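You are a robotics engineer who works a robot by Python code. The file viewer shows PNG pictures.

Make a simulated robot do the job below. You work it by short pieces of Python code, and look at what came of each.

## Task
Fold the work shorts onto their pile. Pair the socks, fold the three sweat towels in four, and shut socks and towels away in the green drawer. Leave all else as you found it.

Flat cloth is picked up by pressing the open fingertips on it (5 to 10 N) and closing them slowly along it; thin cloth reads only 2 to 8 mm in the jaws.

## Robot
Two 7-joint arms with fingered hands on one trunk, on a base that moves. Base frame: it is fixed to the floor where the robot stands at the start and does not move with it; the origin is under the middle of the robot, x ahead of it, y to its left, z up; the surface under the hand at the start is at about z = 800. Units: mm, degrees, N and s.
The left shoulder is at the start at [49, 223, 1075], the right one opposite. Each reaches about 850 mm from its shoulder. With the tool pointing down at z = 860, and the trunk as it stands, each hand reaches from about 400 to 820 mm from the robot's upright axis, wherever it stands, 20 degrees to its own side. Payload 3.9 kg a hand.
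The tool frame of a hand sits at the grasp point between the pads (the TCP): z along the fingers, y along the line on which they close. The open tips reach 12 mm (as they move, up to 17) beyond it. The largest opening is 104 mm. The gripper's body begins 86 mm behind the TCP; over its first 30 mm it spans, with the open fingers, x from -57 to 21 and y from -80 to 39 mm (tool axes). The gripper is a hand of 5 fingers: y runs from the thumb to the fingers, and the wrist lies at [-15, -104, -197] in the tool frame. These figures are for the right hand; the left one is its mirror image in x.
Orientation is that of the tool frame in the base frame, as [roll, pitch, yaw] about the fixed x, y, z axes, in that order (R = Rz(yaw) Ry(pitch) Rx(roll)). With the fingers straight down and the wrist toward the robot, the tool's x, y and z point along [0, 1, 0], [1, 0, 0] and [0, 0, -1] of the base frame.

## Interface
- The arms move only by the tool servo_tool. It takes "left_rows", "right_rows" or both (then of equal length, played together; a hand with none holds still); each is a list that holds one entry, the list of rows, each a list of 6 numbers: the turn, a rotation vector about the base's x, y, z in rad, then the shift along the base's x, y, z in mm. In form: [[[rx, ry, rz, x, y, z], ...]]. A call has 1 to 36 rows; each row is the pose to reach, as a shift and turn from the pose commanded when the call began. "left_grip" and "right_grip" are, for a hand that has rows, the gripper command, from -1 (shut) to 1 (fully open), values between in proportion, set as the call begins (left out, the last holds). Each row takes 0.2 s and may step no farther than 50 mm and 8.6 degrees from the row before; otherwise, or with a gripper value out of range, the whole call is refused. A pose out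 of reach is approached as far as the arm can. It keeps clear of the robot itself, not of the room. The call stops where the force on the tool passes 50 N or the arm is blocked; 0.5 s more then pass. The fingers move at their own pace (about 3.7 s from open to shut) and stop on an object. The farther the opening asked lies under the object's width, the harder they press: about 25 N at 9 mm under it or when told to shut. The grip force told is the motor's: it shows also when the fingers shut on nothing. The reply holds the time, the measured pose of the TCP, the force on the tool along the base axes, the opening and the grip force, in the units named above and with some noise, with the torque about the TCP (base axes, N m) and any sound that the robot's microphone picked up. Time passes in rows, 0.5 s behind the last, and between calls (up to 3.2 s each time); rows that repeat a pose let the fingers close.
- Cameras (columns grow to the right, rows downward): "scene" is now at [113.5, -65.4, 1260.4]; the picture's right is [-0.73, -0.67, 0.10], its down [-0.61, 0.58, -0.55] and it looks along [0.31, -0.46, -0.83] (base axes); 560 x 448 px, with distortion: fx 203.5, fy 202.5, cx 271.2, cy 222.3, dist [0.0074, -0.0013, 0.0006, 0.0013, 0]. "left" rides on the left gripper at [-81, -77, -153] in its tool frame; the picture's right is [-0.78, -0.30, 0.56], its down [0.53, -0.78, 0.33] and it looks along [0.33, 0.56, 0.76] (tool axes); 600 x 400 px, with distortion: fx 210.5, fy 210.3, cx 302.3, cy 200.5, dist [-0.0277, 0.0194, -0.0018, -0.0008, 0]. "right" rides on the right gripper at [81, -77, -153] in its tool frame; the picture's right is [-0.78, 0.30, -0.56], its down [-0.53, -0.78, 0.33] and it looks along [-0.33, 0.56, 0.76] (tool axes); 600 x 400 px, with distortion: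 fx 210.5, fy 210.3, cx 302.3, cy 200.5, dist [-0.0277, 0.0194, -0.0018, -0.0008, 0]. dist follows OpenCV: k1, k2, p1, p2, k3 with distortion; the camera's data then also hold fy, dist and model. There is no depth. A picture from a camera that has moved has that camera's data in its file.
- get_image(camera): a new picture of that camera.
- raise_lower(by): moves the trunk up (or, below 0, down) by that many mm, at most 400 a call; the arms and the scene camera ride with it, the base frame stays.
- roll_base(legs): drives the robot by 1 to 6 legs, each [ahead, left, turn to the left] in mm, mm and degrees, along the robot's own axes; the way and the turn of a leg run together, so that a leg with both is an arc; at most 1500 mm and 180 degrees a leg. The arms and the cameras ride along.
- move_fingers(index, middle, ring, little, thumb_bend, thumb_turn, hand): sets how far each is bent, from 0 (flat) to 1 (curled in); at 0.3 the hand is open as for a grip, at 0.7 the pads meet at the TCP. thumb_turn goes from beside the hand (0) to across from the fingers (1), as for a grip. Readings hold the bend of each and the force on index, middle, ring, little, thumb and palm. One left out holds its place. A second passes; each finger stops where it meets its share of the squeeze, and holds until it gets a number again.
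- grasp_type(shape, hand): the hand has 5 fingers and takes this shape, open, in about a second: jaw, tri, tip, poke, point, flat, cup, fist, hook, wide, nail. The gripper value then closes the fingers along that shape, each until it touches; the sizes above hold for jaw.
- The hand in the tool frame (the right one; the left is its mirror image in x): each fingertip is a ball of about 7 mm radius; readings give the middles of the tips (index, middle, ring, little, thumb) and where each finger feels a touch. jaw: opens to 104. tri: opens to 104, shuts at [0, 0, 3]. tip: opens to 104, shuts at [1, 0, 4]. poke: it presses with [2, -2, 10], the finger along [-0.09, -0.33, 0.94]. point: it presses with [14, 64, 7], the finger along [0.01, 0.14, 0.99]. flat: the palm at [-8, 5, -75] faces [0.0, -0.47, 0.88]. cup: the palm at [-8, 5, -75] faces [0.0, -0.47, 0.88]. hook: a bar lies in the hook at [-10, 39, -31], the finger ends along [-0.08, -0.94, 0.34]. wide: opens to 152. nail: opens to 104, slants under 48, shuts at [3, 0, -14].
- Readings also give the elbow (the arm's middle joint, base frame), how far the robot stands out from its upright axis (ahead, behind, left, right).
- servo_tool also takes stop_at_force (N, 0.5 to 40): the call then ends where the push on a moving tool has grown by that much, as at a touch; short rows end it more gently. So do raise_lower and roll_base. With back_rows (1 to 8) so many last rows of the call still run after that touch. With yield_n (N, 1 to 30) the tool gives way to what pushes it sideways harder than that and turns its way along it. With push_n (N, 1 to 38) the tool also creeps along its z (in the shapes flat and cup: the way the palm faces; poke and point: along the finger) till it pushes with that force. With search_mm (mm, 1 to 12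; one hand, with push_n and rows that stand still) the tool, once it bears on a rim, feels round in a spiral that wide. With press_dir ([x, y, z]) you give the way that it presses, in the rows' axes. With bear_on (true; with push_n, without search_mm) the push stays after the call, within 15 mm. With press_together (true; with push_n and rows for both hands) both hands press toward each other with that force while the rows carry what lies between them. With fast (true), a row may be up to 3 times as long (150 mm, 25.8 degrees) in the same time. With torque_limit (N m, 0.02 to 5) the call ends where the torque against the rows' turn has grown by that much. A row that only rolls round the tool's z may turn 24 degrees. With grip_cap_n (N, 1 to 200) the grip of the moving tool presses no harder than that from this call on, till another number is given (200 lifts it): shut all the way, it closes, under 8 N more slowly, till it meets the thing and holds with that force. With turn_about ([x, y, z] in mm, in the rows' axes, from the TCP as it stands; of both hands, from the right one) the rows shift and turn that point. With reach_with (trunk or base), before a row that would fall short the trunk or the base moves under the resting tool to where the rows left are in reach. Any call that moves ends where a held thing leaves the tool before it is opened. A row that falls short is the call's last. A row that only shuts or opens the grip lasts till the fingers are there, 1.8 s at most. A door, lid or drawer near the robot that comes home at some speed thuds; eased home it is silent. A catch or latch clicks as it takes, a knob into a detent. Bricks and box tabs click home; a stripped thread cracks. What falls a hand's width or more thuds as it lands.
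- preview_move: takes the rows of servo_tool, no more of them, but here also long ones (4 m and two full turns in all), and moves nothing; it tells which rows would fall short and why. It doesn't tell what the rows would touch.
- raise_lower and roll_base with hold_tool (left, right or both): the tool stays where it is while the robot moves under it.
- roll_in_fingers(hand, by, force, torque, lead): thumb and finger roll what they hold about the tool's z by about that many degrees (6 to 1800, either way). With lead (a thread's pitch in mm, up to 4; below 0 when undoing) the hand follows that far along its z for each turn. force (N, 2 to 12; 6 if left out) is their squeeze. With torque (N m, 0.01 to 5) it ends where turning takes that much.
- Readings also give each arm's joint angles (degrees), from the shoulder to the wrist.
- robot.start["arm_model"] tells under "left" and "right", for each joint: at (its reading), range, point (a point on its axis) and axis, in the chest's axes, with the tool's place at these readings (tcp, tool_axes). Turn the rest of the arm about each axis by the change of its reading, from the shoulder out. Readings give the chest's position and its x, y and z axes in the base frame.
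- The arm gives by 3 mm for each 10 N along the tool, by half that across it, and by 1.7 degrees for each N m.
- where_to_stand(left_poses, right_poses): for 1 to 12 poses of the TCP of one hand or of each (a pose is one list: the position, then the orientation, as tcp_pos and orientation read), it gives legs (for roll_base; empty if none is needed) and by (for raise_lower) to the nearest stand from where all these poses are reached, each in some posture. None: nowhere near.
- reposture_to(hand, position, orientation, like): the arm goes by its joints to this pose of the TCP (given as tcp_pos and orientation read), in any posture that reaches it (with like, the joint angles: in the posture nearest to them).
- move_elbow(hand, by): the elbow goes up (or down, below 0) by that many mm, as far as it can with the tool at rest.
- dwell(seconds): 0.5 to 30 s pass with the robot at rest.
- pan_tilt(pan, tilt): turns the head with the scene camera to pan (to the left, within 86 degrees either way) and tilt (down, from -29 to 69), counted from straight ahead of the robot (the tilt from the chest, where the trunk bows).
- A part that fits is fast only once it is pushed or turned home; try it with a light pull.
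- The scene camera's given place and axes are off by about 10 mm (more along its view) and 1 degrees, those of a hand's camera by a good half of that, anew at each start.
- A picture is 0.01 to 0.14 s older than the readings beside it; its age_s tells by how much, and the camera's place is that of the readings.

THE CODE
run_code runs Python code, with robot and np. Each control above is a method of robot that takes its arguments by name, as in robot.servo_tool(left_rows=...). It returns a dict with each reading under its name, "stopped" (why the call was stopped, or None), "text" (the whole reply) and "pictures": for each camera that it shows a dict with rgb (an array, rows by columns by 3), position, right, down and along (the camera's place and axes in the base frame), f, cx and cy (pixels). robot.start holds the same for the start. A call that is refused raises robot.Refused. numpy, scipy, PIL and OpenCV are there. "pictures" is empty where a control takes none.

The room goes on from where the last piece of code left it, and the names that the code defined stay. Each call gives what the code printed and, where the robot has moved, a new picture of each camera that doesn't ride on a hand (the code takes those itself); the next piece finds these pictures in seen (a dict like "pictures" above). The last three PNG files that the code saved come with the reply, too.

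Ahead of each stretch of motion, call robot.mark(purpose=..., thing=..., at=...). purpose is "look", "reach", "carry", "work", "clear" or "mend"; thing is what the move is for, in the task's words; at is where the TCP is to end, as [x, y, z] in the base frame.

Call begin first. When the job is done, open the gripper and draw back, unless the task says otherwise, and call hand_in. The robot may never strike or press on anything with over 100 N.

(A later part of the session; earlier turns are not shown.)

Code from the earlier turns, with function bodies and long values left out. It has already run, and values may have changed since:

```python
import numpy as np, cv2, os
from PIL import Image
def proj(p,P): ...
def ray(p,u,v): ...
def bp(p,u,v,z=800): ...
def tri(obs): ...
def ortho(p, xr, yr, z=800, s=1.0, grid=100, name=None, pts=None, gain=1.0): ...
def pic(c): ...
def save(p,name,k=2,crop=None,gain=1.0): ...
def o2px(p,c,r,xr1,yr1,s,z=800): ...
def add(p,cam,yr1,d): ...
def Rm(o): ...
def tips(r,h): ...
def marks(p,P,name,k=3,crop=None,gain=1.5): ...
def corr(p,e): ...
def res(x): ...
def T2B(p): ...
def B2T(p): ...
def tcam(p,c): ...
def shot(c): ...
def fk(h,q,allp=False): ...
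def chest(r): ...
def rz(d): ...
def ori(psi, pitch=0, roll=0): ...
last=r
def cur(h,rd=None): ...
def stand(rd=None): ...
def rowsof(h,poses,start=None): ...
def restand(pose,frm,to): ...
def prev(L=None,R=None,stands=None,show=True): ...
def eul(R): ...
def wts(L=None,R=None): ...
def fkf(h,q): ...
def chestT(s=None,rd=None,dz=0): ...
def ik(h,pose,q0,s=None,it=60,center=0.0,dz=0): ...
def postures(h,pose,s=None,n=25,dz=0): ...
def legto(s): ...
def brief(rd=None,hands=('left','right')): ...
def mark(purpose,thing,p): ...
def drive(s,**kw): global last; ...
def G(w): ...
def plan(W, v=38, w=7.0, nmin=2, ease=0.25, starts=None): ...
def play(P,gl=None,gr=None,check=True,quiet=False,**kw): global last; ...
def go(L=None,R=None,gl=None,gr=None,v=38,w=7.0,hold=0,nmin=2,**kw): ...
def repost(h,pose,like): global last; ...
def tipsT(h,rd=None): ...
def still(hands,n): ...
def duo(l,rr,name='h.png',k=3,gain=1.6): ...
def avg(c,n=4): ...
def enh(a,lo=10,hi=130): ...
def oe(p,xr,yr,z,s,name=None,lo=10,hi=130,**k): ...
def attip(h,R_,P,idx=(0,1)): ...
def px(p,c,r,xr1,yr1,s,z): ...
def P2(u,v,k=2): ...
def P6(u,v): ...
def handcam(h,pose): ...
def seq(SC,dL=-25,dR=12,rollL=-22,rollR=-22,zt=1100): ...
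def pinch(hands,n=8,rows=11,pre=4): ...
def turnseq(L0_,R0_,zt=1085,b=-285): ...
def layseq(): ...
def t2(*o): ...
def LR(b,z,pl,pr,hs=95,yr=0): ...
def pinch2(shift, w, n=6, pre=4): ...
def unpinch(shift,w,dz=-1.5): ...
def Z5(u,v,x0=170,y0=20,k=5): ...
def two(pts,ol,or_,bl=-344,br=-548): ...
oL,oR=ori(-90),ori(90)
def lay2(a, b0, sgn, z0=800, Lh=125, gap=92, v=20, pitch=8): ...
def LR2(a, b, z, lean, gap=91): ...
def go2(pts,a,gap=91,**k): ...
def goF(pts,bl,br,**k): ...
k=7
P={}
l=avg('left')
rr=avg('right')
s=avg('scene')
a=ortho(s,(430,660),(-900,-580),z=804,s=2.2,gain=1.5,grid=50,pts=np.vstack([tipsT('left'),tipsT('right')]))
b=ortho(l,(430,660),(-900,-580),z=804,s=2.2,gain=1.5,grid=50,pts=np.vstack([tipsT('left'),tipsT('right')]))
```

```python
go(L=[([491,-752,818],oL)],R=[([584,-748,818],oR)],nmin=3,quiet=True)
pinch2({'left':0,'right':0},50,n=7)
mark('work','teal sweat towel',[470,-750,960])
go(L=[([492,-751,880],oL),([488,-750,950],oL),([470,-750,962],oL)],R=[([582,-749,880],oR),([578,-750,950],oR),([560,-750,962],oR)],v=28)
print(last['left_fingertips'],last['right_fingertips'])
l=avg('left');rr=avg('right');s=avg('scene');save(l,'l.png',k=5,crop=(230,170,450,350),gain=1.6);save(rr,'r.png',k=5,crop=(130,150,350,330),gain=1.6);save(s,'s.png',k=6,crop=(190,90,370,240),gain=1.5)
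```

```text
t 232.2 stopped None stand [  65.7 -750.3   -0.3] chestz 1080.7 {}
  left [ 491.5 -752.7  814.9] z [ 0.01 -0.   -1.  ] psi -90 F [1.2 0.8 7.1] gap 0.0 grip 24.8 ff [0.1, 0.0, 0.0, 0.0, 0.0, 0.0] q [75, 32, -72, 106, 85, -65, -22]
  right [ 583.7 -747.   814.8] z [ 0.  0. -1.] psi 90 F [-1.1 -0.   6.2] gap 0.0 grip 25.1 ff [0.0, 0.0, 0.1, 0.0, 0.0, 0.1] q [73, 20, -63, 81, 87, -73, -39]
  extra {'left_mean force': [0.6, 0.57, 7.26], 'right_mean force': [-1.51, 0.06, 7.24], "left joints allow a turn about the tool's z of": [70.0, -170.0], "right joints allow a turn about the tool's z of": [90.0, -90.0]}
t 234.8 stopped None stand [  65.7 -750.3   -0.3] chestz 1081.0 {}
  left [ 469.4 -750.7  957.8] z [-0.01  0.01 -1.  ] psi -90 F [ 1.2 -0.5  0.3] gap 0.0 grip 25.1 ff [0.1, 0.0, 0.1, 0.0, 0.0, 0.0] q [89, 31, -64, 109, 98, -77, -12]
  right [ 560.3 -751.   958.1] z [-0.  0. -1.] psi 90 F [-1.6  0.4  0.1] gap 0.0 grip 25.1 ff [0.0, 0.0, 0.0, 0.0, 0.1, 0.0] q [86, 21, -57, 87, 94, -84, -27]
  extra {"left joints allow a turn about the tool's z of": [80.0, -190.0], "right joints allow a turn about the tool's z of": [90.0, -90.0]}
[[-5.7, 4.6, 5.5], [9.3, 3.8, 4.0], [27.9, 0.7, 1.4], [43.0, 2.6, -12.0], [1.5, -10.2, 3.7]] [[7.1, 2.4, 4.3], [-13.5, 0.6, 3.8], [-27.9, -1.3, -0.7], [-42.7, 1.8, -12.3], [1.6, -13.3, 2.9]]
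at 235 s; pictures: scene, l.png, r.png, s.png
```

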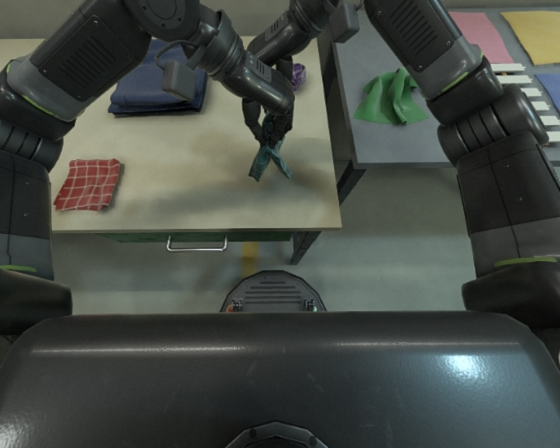

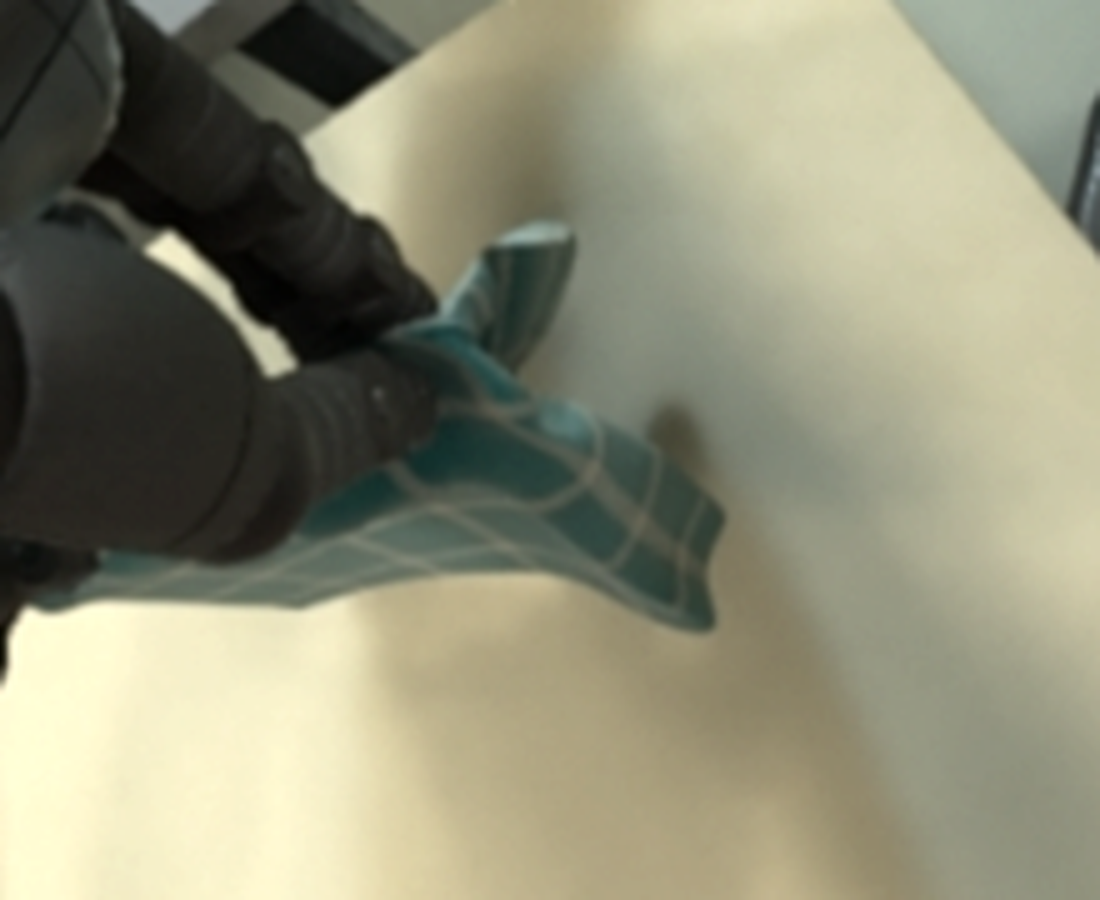

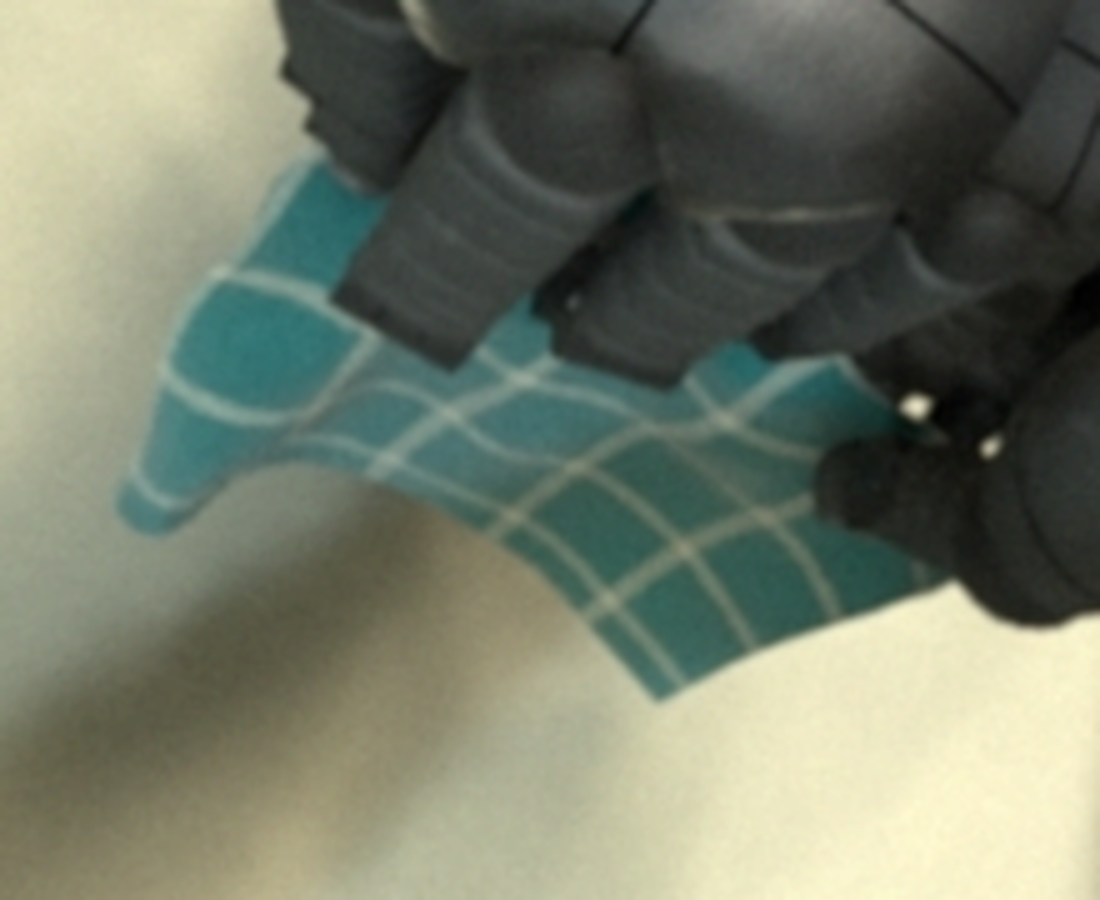

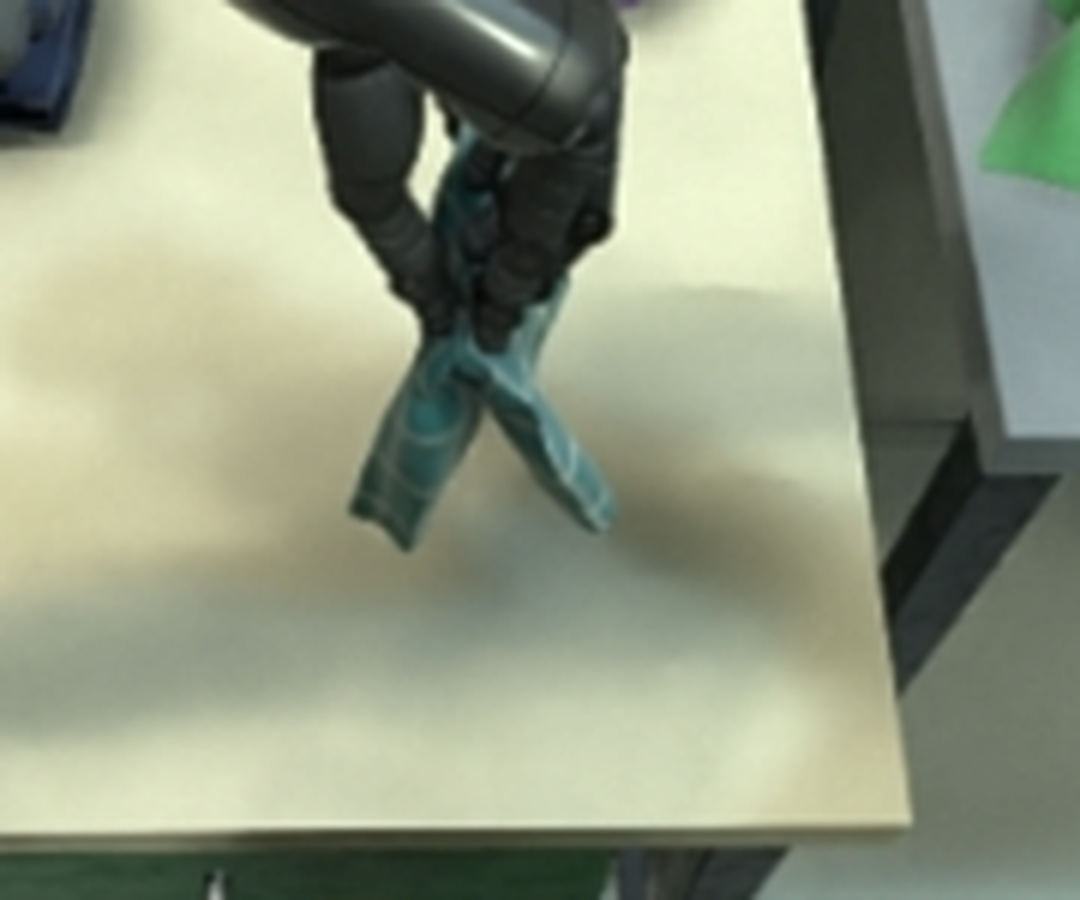

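```python
mark('work','teal sweat towel',[435,-412,826])
go2([(-765,950,-22),(-760,928,-30),(-735,912,-30),(-710,906,-30)],460,gap=90,v=18)
drive([38,-545,0])
l=avg('left');rr=avg('right');s=avg('scene');save(l,'l.png',k=2,gain=1.6);save(rr,'r.png',k=2,gain=1.6);save(s,'s.png',k=6,crop=(190,90,370,240),gain=1.5)
```

```text
t 237.3 stopped None stand [  65.7 -750.3   -0.3] chestz 1081.4 {}
  left [ 459.8 -709.4  906.5] z [ 0.   -0.5  -0.86] psi -90 F [ 1.4 -0.2  0.6] gap 0.0 grip 25.6 ff [0.0, 0.1, 0.0, 0.1, 0.1, 0.0] q [57, 49, -49, 117, 111, -52, -43]
  right [ 550.1 -709.2  905.9] z [-0.   -0.5  -0.87] psi 90 F [-1.4  0.5  0.4] gap 0.0 grip 24.8 ff [0.0, 0.0, 0.0, 0.1, 0.0, 0.0] q [96, 3, -77, 73, 87, -95, -20]
  extra {"left joints allow a turn about the tool's z of": [80.0, -170.0], "right joints allow a turn about the tool's z of": [90.0, -50.0]}
t 239.5 stopped None stand [  35.7 -546.7    0.1] chestz 1081.4 {}
  left [ 431.6 -501.8  906.4] z [ 0.   -0.5  -0.86] psi -90 F [ 1.6 -0.4  0.2] gap 0.0 grip 25.5 ff [0.0, 0.1, 0.0, 0.1, 0.1, 0.0] q [57, 49, -49, 117, 111, -53, -43]
  right [ 522.1 -501.6  905.7] z [-0.   -0.5  -0.86] psi 90 F [-1.4  0.4  0.2] gap 0.0 grip 24.8 ff [0.0, 0.1, 0.0, 0.1, 0.0, 0.0] q [96, 2, -77, 72, 87, -95, -21]
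at 240 s; pictures: scene, l.png, r.png, s.png
```

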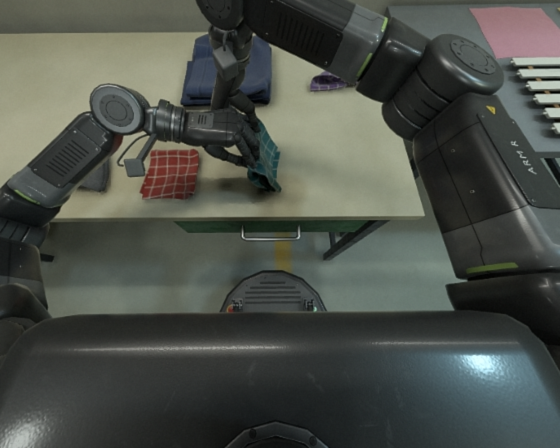

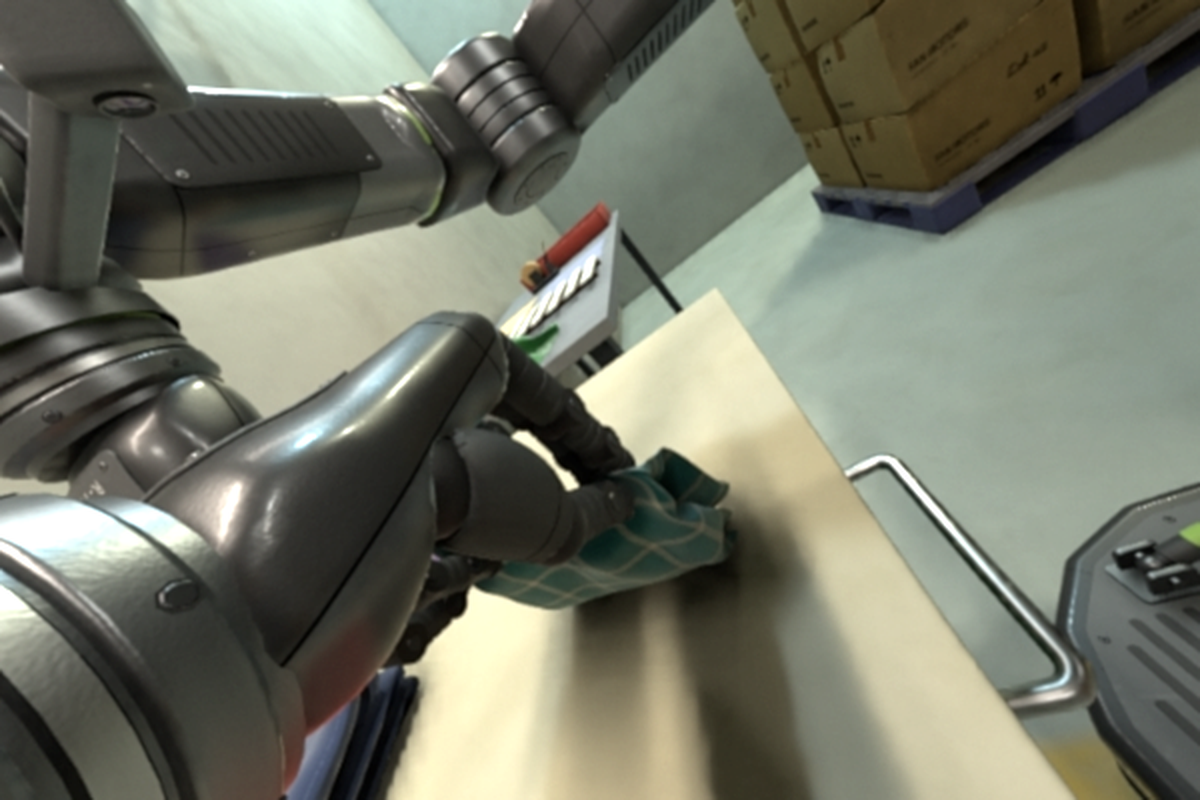

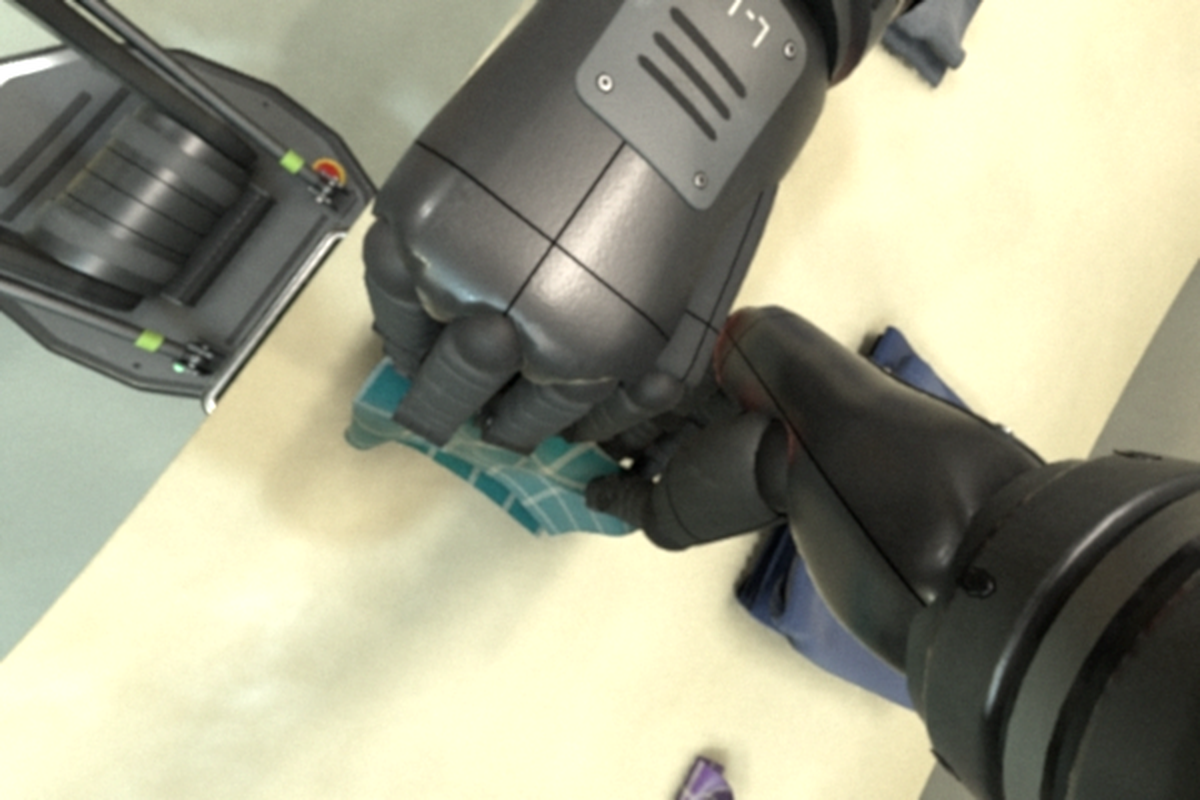

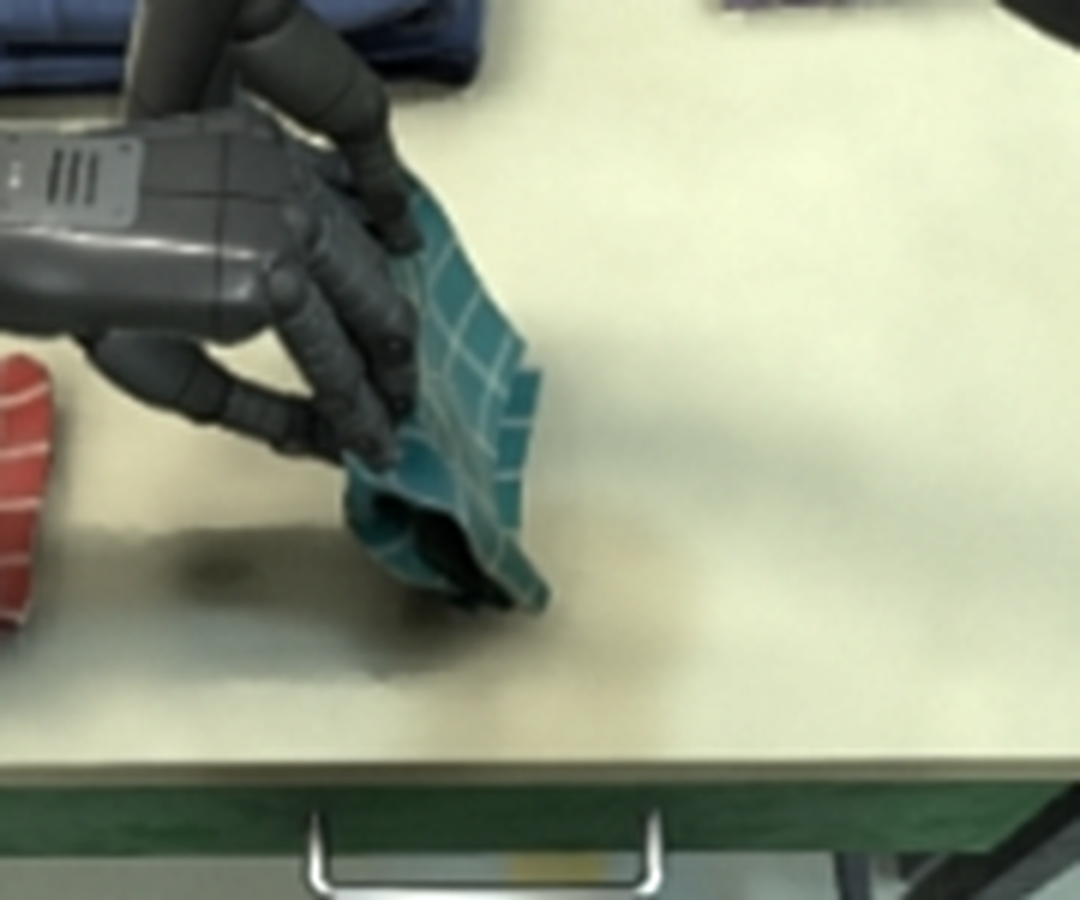

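```python
go2([(-470,884,-30),(-440,852,-28),(-426,828,-20)],432,gap=90,v=18)
mark('clear','teal sweat towel',[440,-400,880])
unpinch({'left':-14,'right':14},36,dz=0)
go(L=[([432,-396,830],ori(-90,14)),([437,-394,872],ori(-85,8)),([480,-380,900],ori(-50))],R=[([522,-396,830],ori(90,-14)),([526,-400,872],ori(85,-8)),([580,-640,915],ori(45))],v=34,w=8)
l=avg('left');rr=avg('right');s=avg('scene');save(l,'l.png',k=2,gain=1.6);save(rr,'r.png',k=2,gain=1.6)
_=ortho(s,(350,650),(-650,-180),z=806,s=2.6,name='o0.png',gain=1.4,grid=50)
```

```text
t 243.1 stopped None stand [  35.7 -546.6    0.1] chestz 1080.7 {}
  left [ 432.3 -427.   827.9] z [ 0.   -0.34 -0.94] psi -90 F [ 0.9 -0.8  0.3] gap 0.0 grip 25.2 ff [0.0, 0.0, 0.0, 0.1, 0.0, 0.1] q [51, 57, -49, 114, 110, -58, -53]
  right [ 522.  -427.4  828. ] z [ 0.   -0.34 -0.94] psi 90 F [-1.1  0.3  0.3] gap 0.0 grip 25.3 ff [0.1, 0.0, 0.0, 0.0, 0.1, 0.0] q [91, -3, -85, 67, 88, -76, -22]
  extra {"left joints allow a turn about the tool's z of": [80.0, -180.0], "right joints allow a turn about the tool's z of": [90.0, -40.0]}
t 245.1 stopped None stand [  35.7 -546.6    0.1] chestz 1080.7 {}
  left [ 432.4 -413.5  828.5] z [ 0.   -0.34 -0.94] psi -90 F [ 0.2 -0.1  0.1] gap 35.5 grip 0.0 ff [0.0, 0.2, 0.0, 0.0, 0.0, 0.0] q [50, 58, -48, 113, 112, -59, -56]
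  right [ 521.8 -414.2  828.5] z [ 0.   -0.34 -0.94] psi 90 F [-0.4 -0.1  0.6] gap 37.2 grip 0.0 ff [0.0, 0.1, 0.0, 0.0, 0.1, 0.0] q [91, -5, -85, 64, 88, -76, -22]
  extra {"left joints allow a turn about the tool's z of": [80.0, -180.0], "right joints allow a turn about the tool's z of": [90.0, -30.0]}
t 248.8 stopped None stand [  35.7 -546.6    0.1] chestz 1081.5 {}
  left [ 480.  -380.3  899.3] z [-0. -0. -1.] psi -50 F [-0.1 -0.   0.1] gap 35.5 grip 0.0 ff [0.1, 0.0, 0.1, 0.0, 0.0, 0.1] q [71, 58, -54, 122, 80, -72, 9]
  right [ 579.8 -639.9  914.4] z [-0. -0. -1.] psi 45 F [-0.4  0.   0.4] gap 37.2 grip 0.0 ff [0.1, 0.1, 0.0, 0.0, 0.0, 0.0] q [94, 41, -79, 100, 80, -64, 15]
  extra {"left joints allow a turn about the tool's z of": [190.0, -150.0], "right joints allow a turn about the tool's z of": [180.0, -120.0]}
at 249 s; pictures: scene, l.png, r.png, o0.png
```

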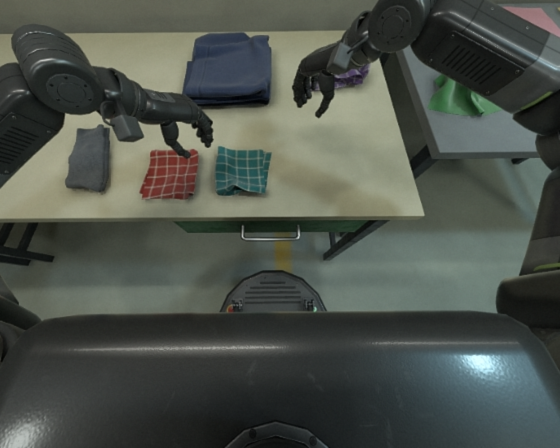

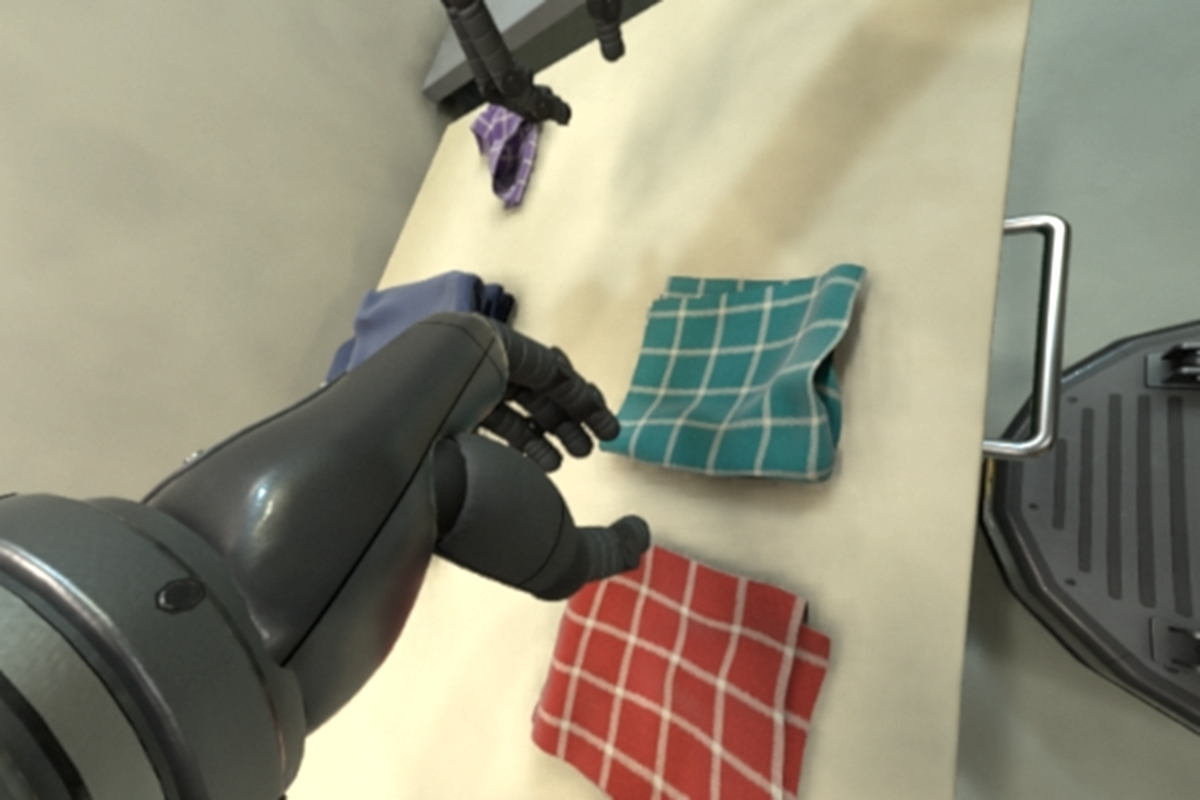

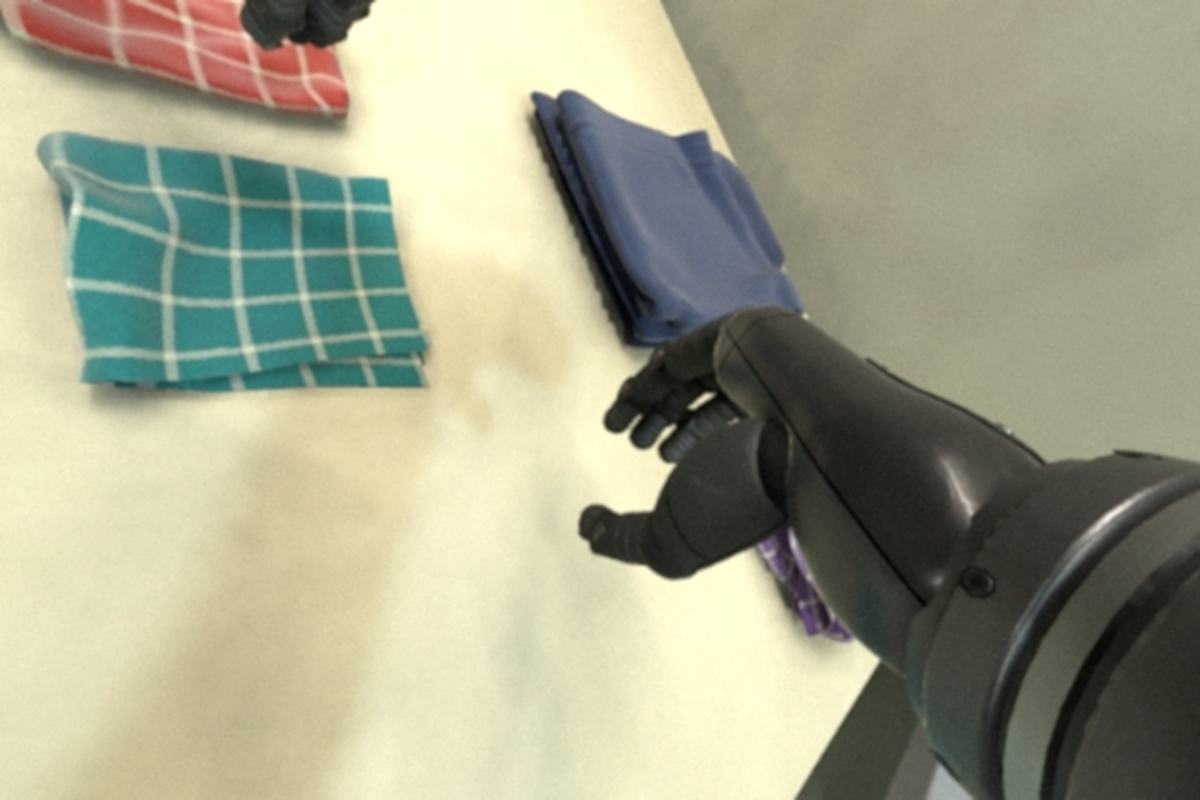

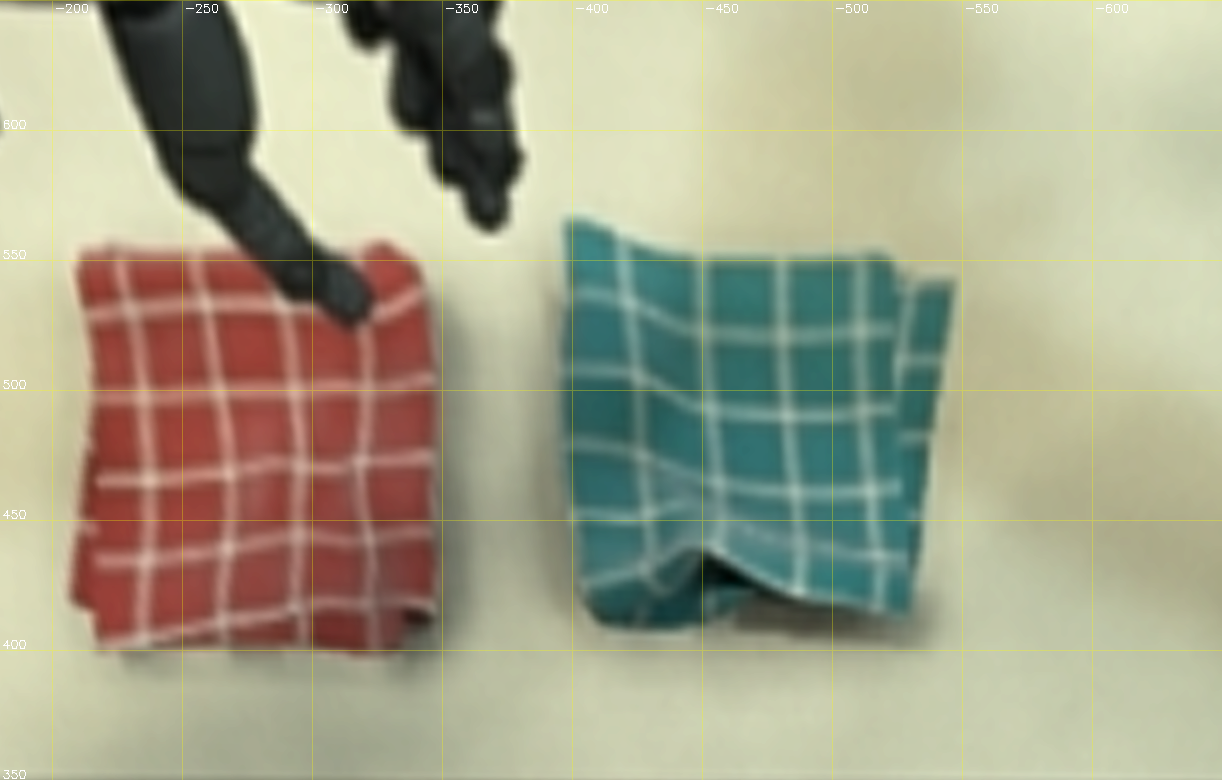

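```python
OP=ori(-50,-12)
mark('work','teal sweat towel',attip('left',OP,[426,-455,816])[0])
go(L=[attip('left',OP,[428,-452,860]),attip('left',OP,[424,-455,818])],v=28,quiet=True)
play(still(['left'],2),push_n=4,check=False)
mark('reach','purple sweat towel',[740,-620,900])
go(L=[attip('left',OP,[430,-452,860]),([560,-505,915],ori(-30))],R=[([590,-690,918],ori(35)),([600,-800,925],ori(20))],v=36)
drive([165,-640,0])
l=avg('left');rr=avg('right');s=avg('scene');save(l,'l.png',k=2,gain=1.6);save(rr,'r.png',k=2,gain=1.6)
_=ortho(s,(350,1000),(-950,-380),z=806,s=1.8,name='o0.png',gain=1.4,grid=50)
```

```text
t 252.3 stopped None stand [  35.7 -546.6    0.1] chestz 1081.5 {}
  left [ 406.8 -438.5  824.7] z [-0.13  0.16 -0.98] psi -50 F [-0.2  0.4  1.5] gap 36.0 grip 0.1 ff [0.0, 0.0, 0.0, 0.1, 0.1, 0.0] q [69, 47, -65, 131, 65, -82, 27]
  extra {'left_mean force': [-0.13, 0.22, 1.07], 'right_mean force': [-0.52, 0.07, 0.41], "left joints allow a turn about the tool's z of": [210.0, -130.0]}
t 255.4 stopped None stand [  35.7 -546.6    0.1] chestz 1080.8 {}
  left [ 559.6 -504.7  914.8] z [-0. -0. -1.] psi -30 F [0.3 0.2 0. ] gap 36.0 grip 0.1 ff [0.0, 0.0, 0.1, 0.0, 0.1, 0.0] q [81, 30, -62, 107, 57, -83, 38]
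  right [ 600.3 -799.4  925. ] z [ 0.  0. -1.] psi 20 F [-0.7 -0.1  0.8] gap 37.2 grip 0.1 ff [0.0, 0.1, 0.1, 0.0, 0.1, 0.1] q [95, 58, -77, 101, 75, -66, 25]
  extra {"left joints allow a turn about the tool's z of": [180.0, -160.0], "right joints allow a turn about the tool's z of": [180.0, -120.0]}
t 257.5 stopped None stand [ 165.8 -642.     0.2] chestz 1081.9 {}
  left [ 688.7 -599.4  915. ] z [-0. -0. -1.] psi -30 F [ 0.2 -0.1 -0.2] gap 36.0 grip 0.1 ff [0.0, 0.1, 0.0, 0.0, 0.0, 0.0] q [81, 30, -62, 107, 57, -83, 38]
  right [ 729.3 -894.   925.8] z [ 0.  0. -1.] psi 20 F [-0.2 -0.   0.7] gap 37.2 grip 0.0 ff [0.1, 0.0, 0.0, 0.0, 0.1, 0.0] q [96, 58, -79, 101, 76, -65, 26]
at 257 s; pictures: scene, l.png, r.png, o0.png
```

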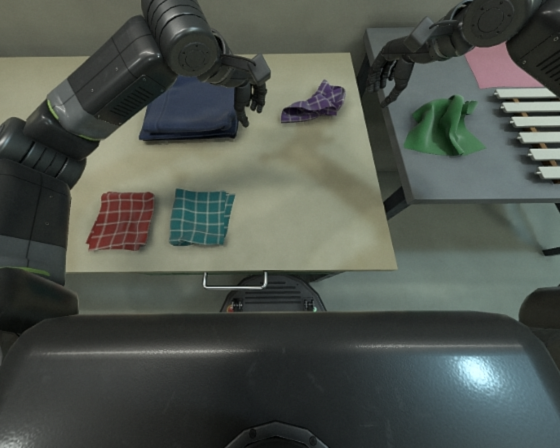

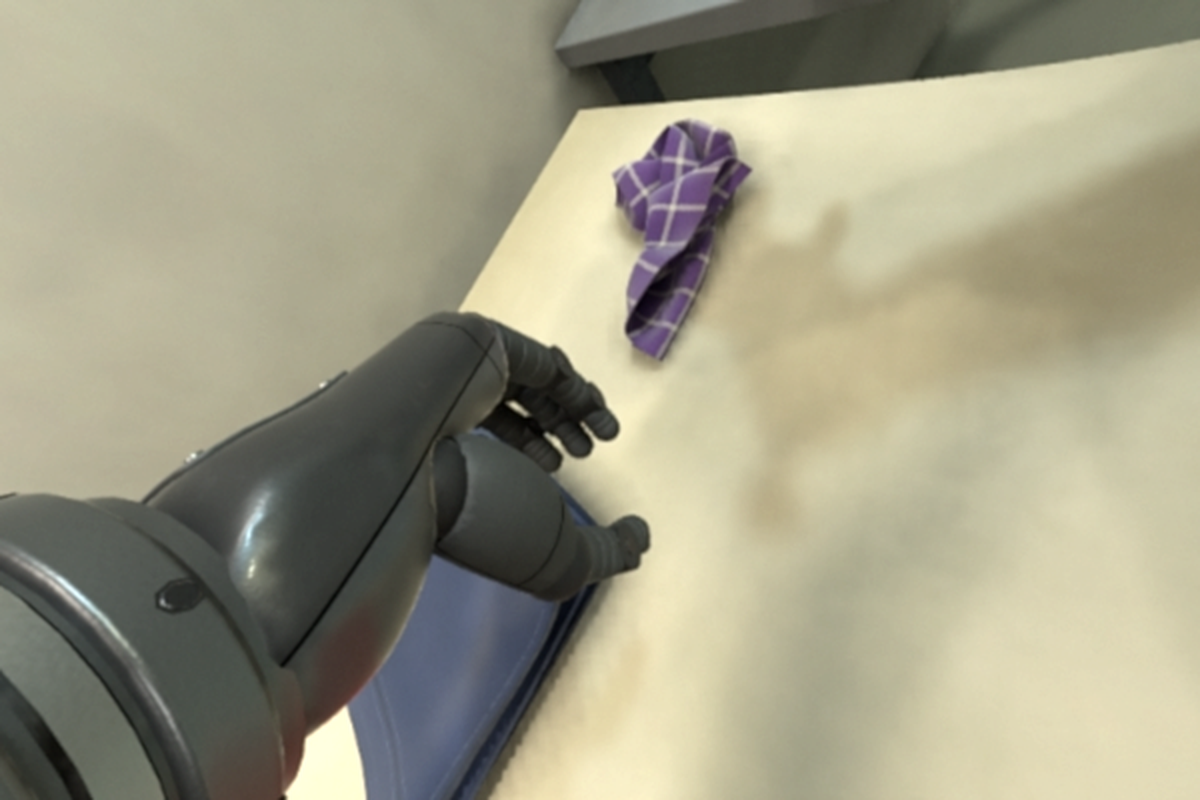

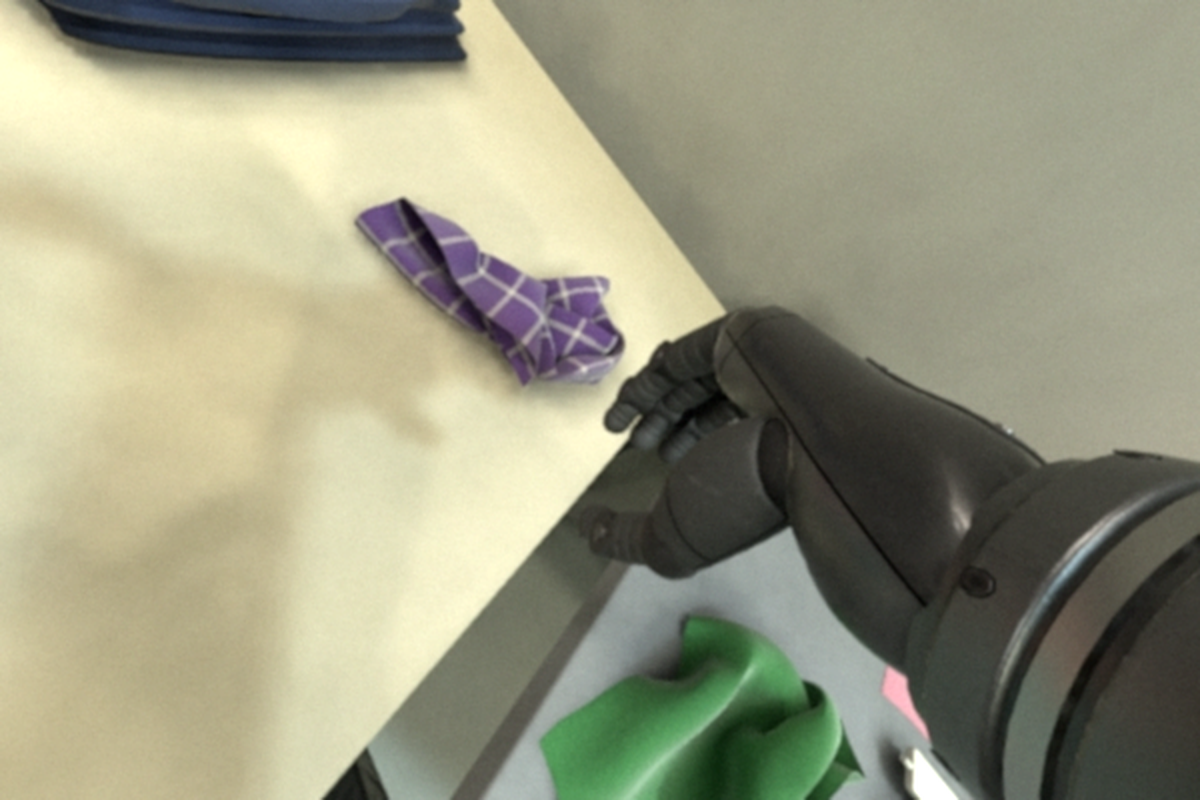

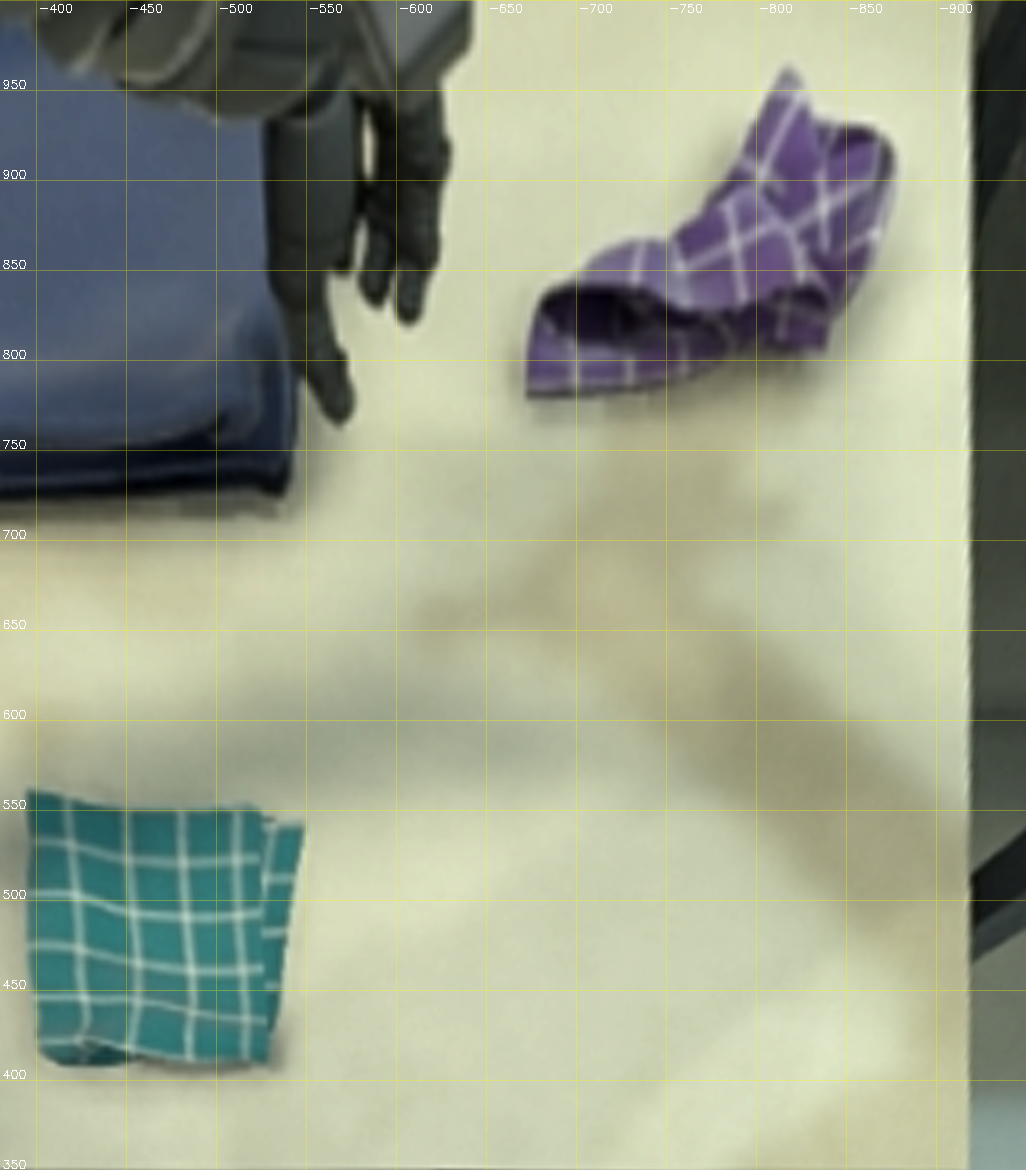

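```python
print(stand(), cur('left'), cur('right'))
```

```text
[ 165.82884848 -642.02794566    0.2       ] (array([ 688.73212302, -599.42248266,  915.        ]), array([[ 0.50452686,  0.86339555, -0.00088057],
       [ 0.86339424, -0.50452762, -0.00150691],
       [-0.00174533,  0.        , -0.99999848]])) (array([ 729.26601977, -893.95413328,  925.8       ]), array([[-0.34037903,  0.94028447,  0.00268815],
       [ 0.94028669,  0.34037175,  0.00282925],
       [ 0.00174533,  0.00349065, -0.99999238]]))
at 257 s; pictures: none, as the robot has not moved
```

```python
l=avg('left');rr=avg('right');s=avg('scene')
save(l,'l.png',2,gain=1.6);save(rr,'r.png',2,gain=1.6)
ortho(s,(350,1110),(-1000,-300),z=805,s=1.3,name='s.png',gain=1.3)
print(l['position'],rr['position'],s['position'])
```

```text
[ 585.58367959 -629.11479836 1065.04307434] [ 624.60099552 -843.97785029 1074.79980072] [ 289.9358549  -644.92844873 1265.9398319 ]
at 257 s; pictures: l.png, r.png, s.png
```

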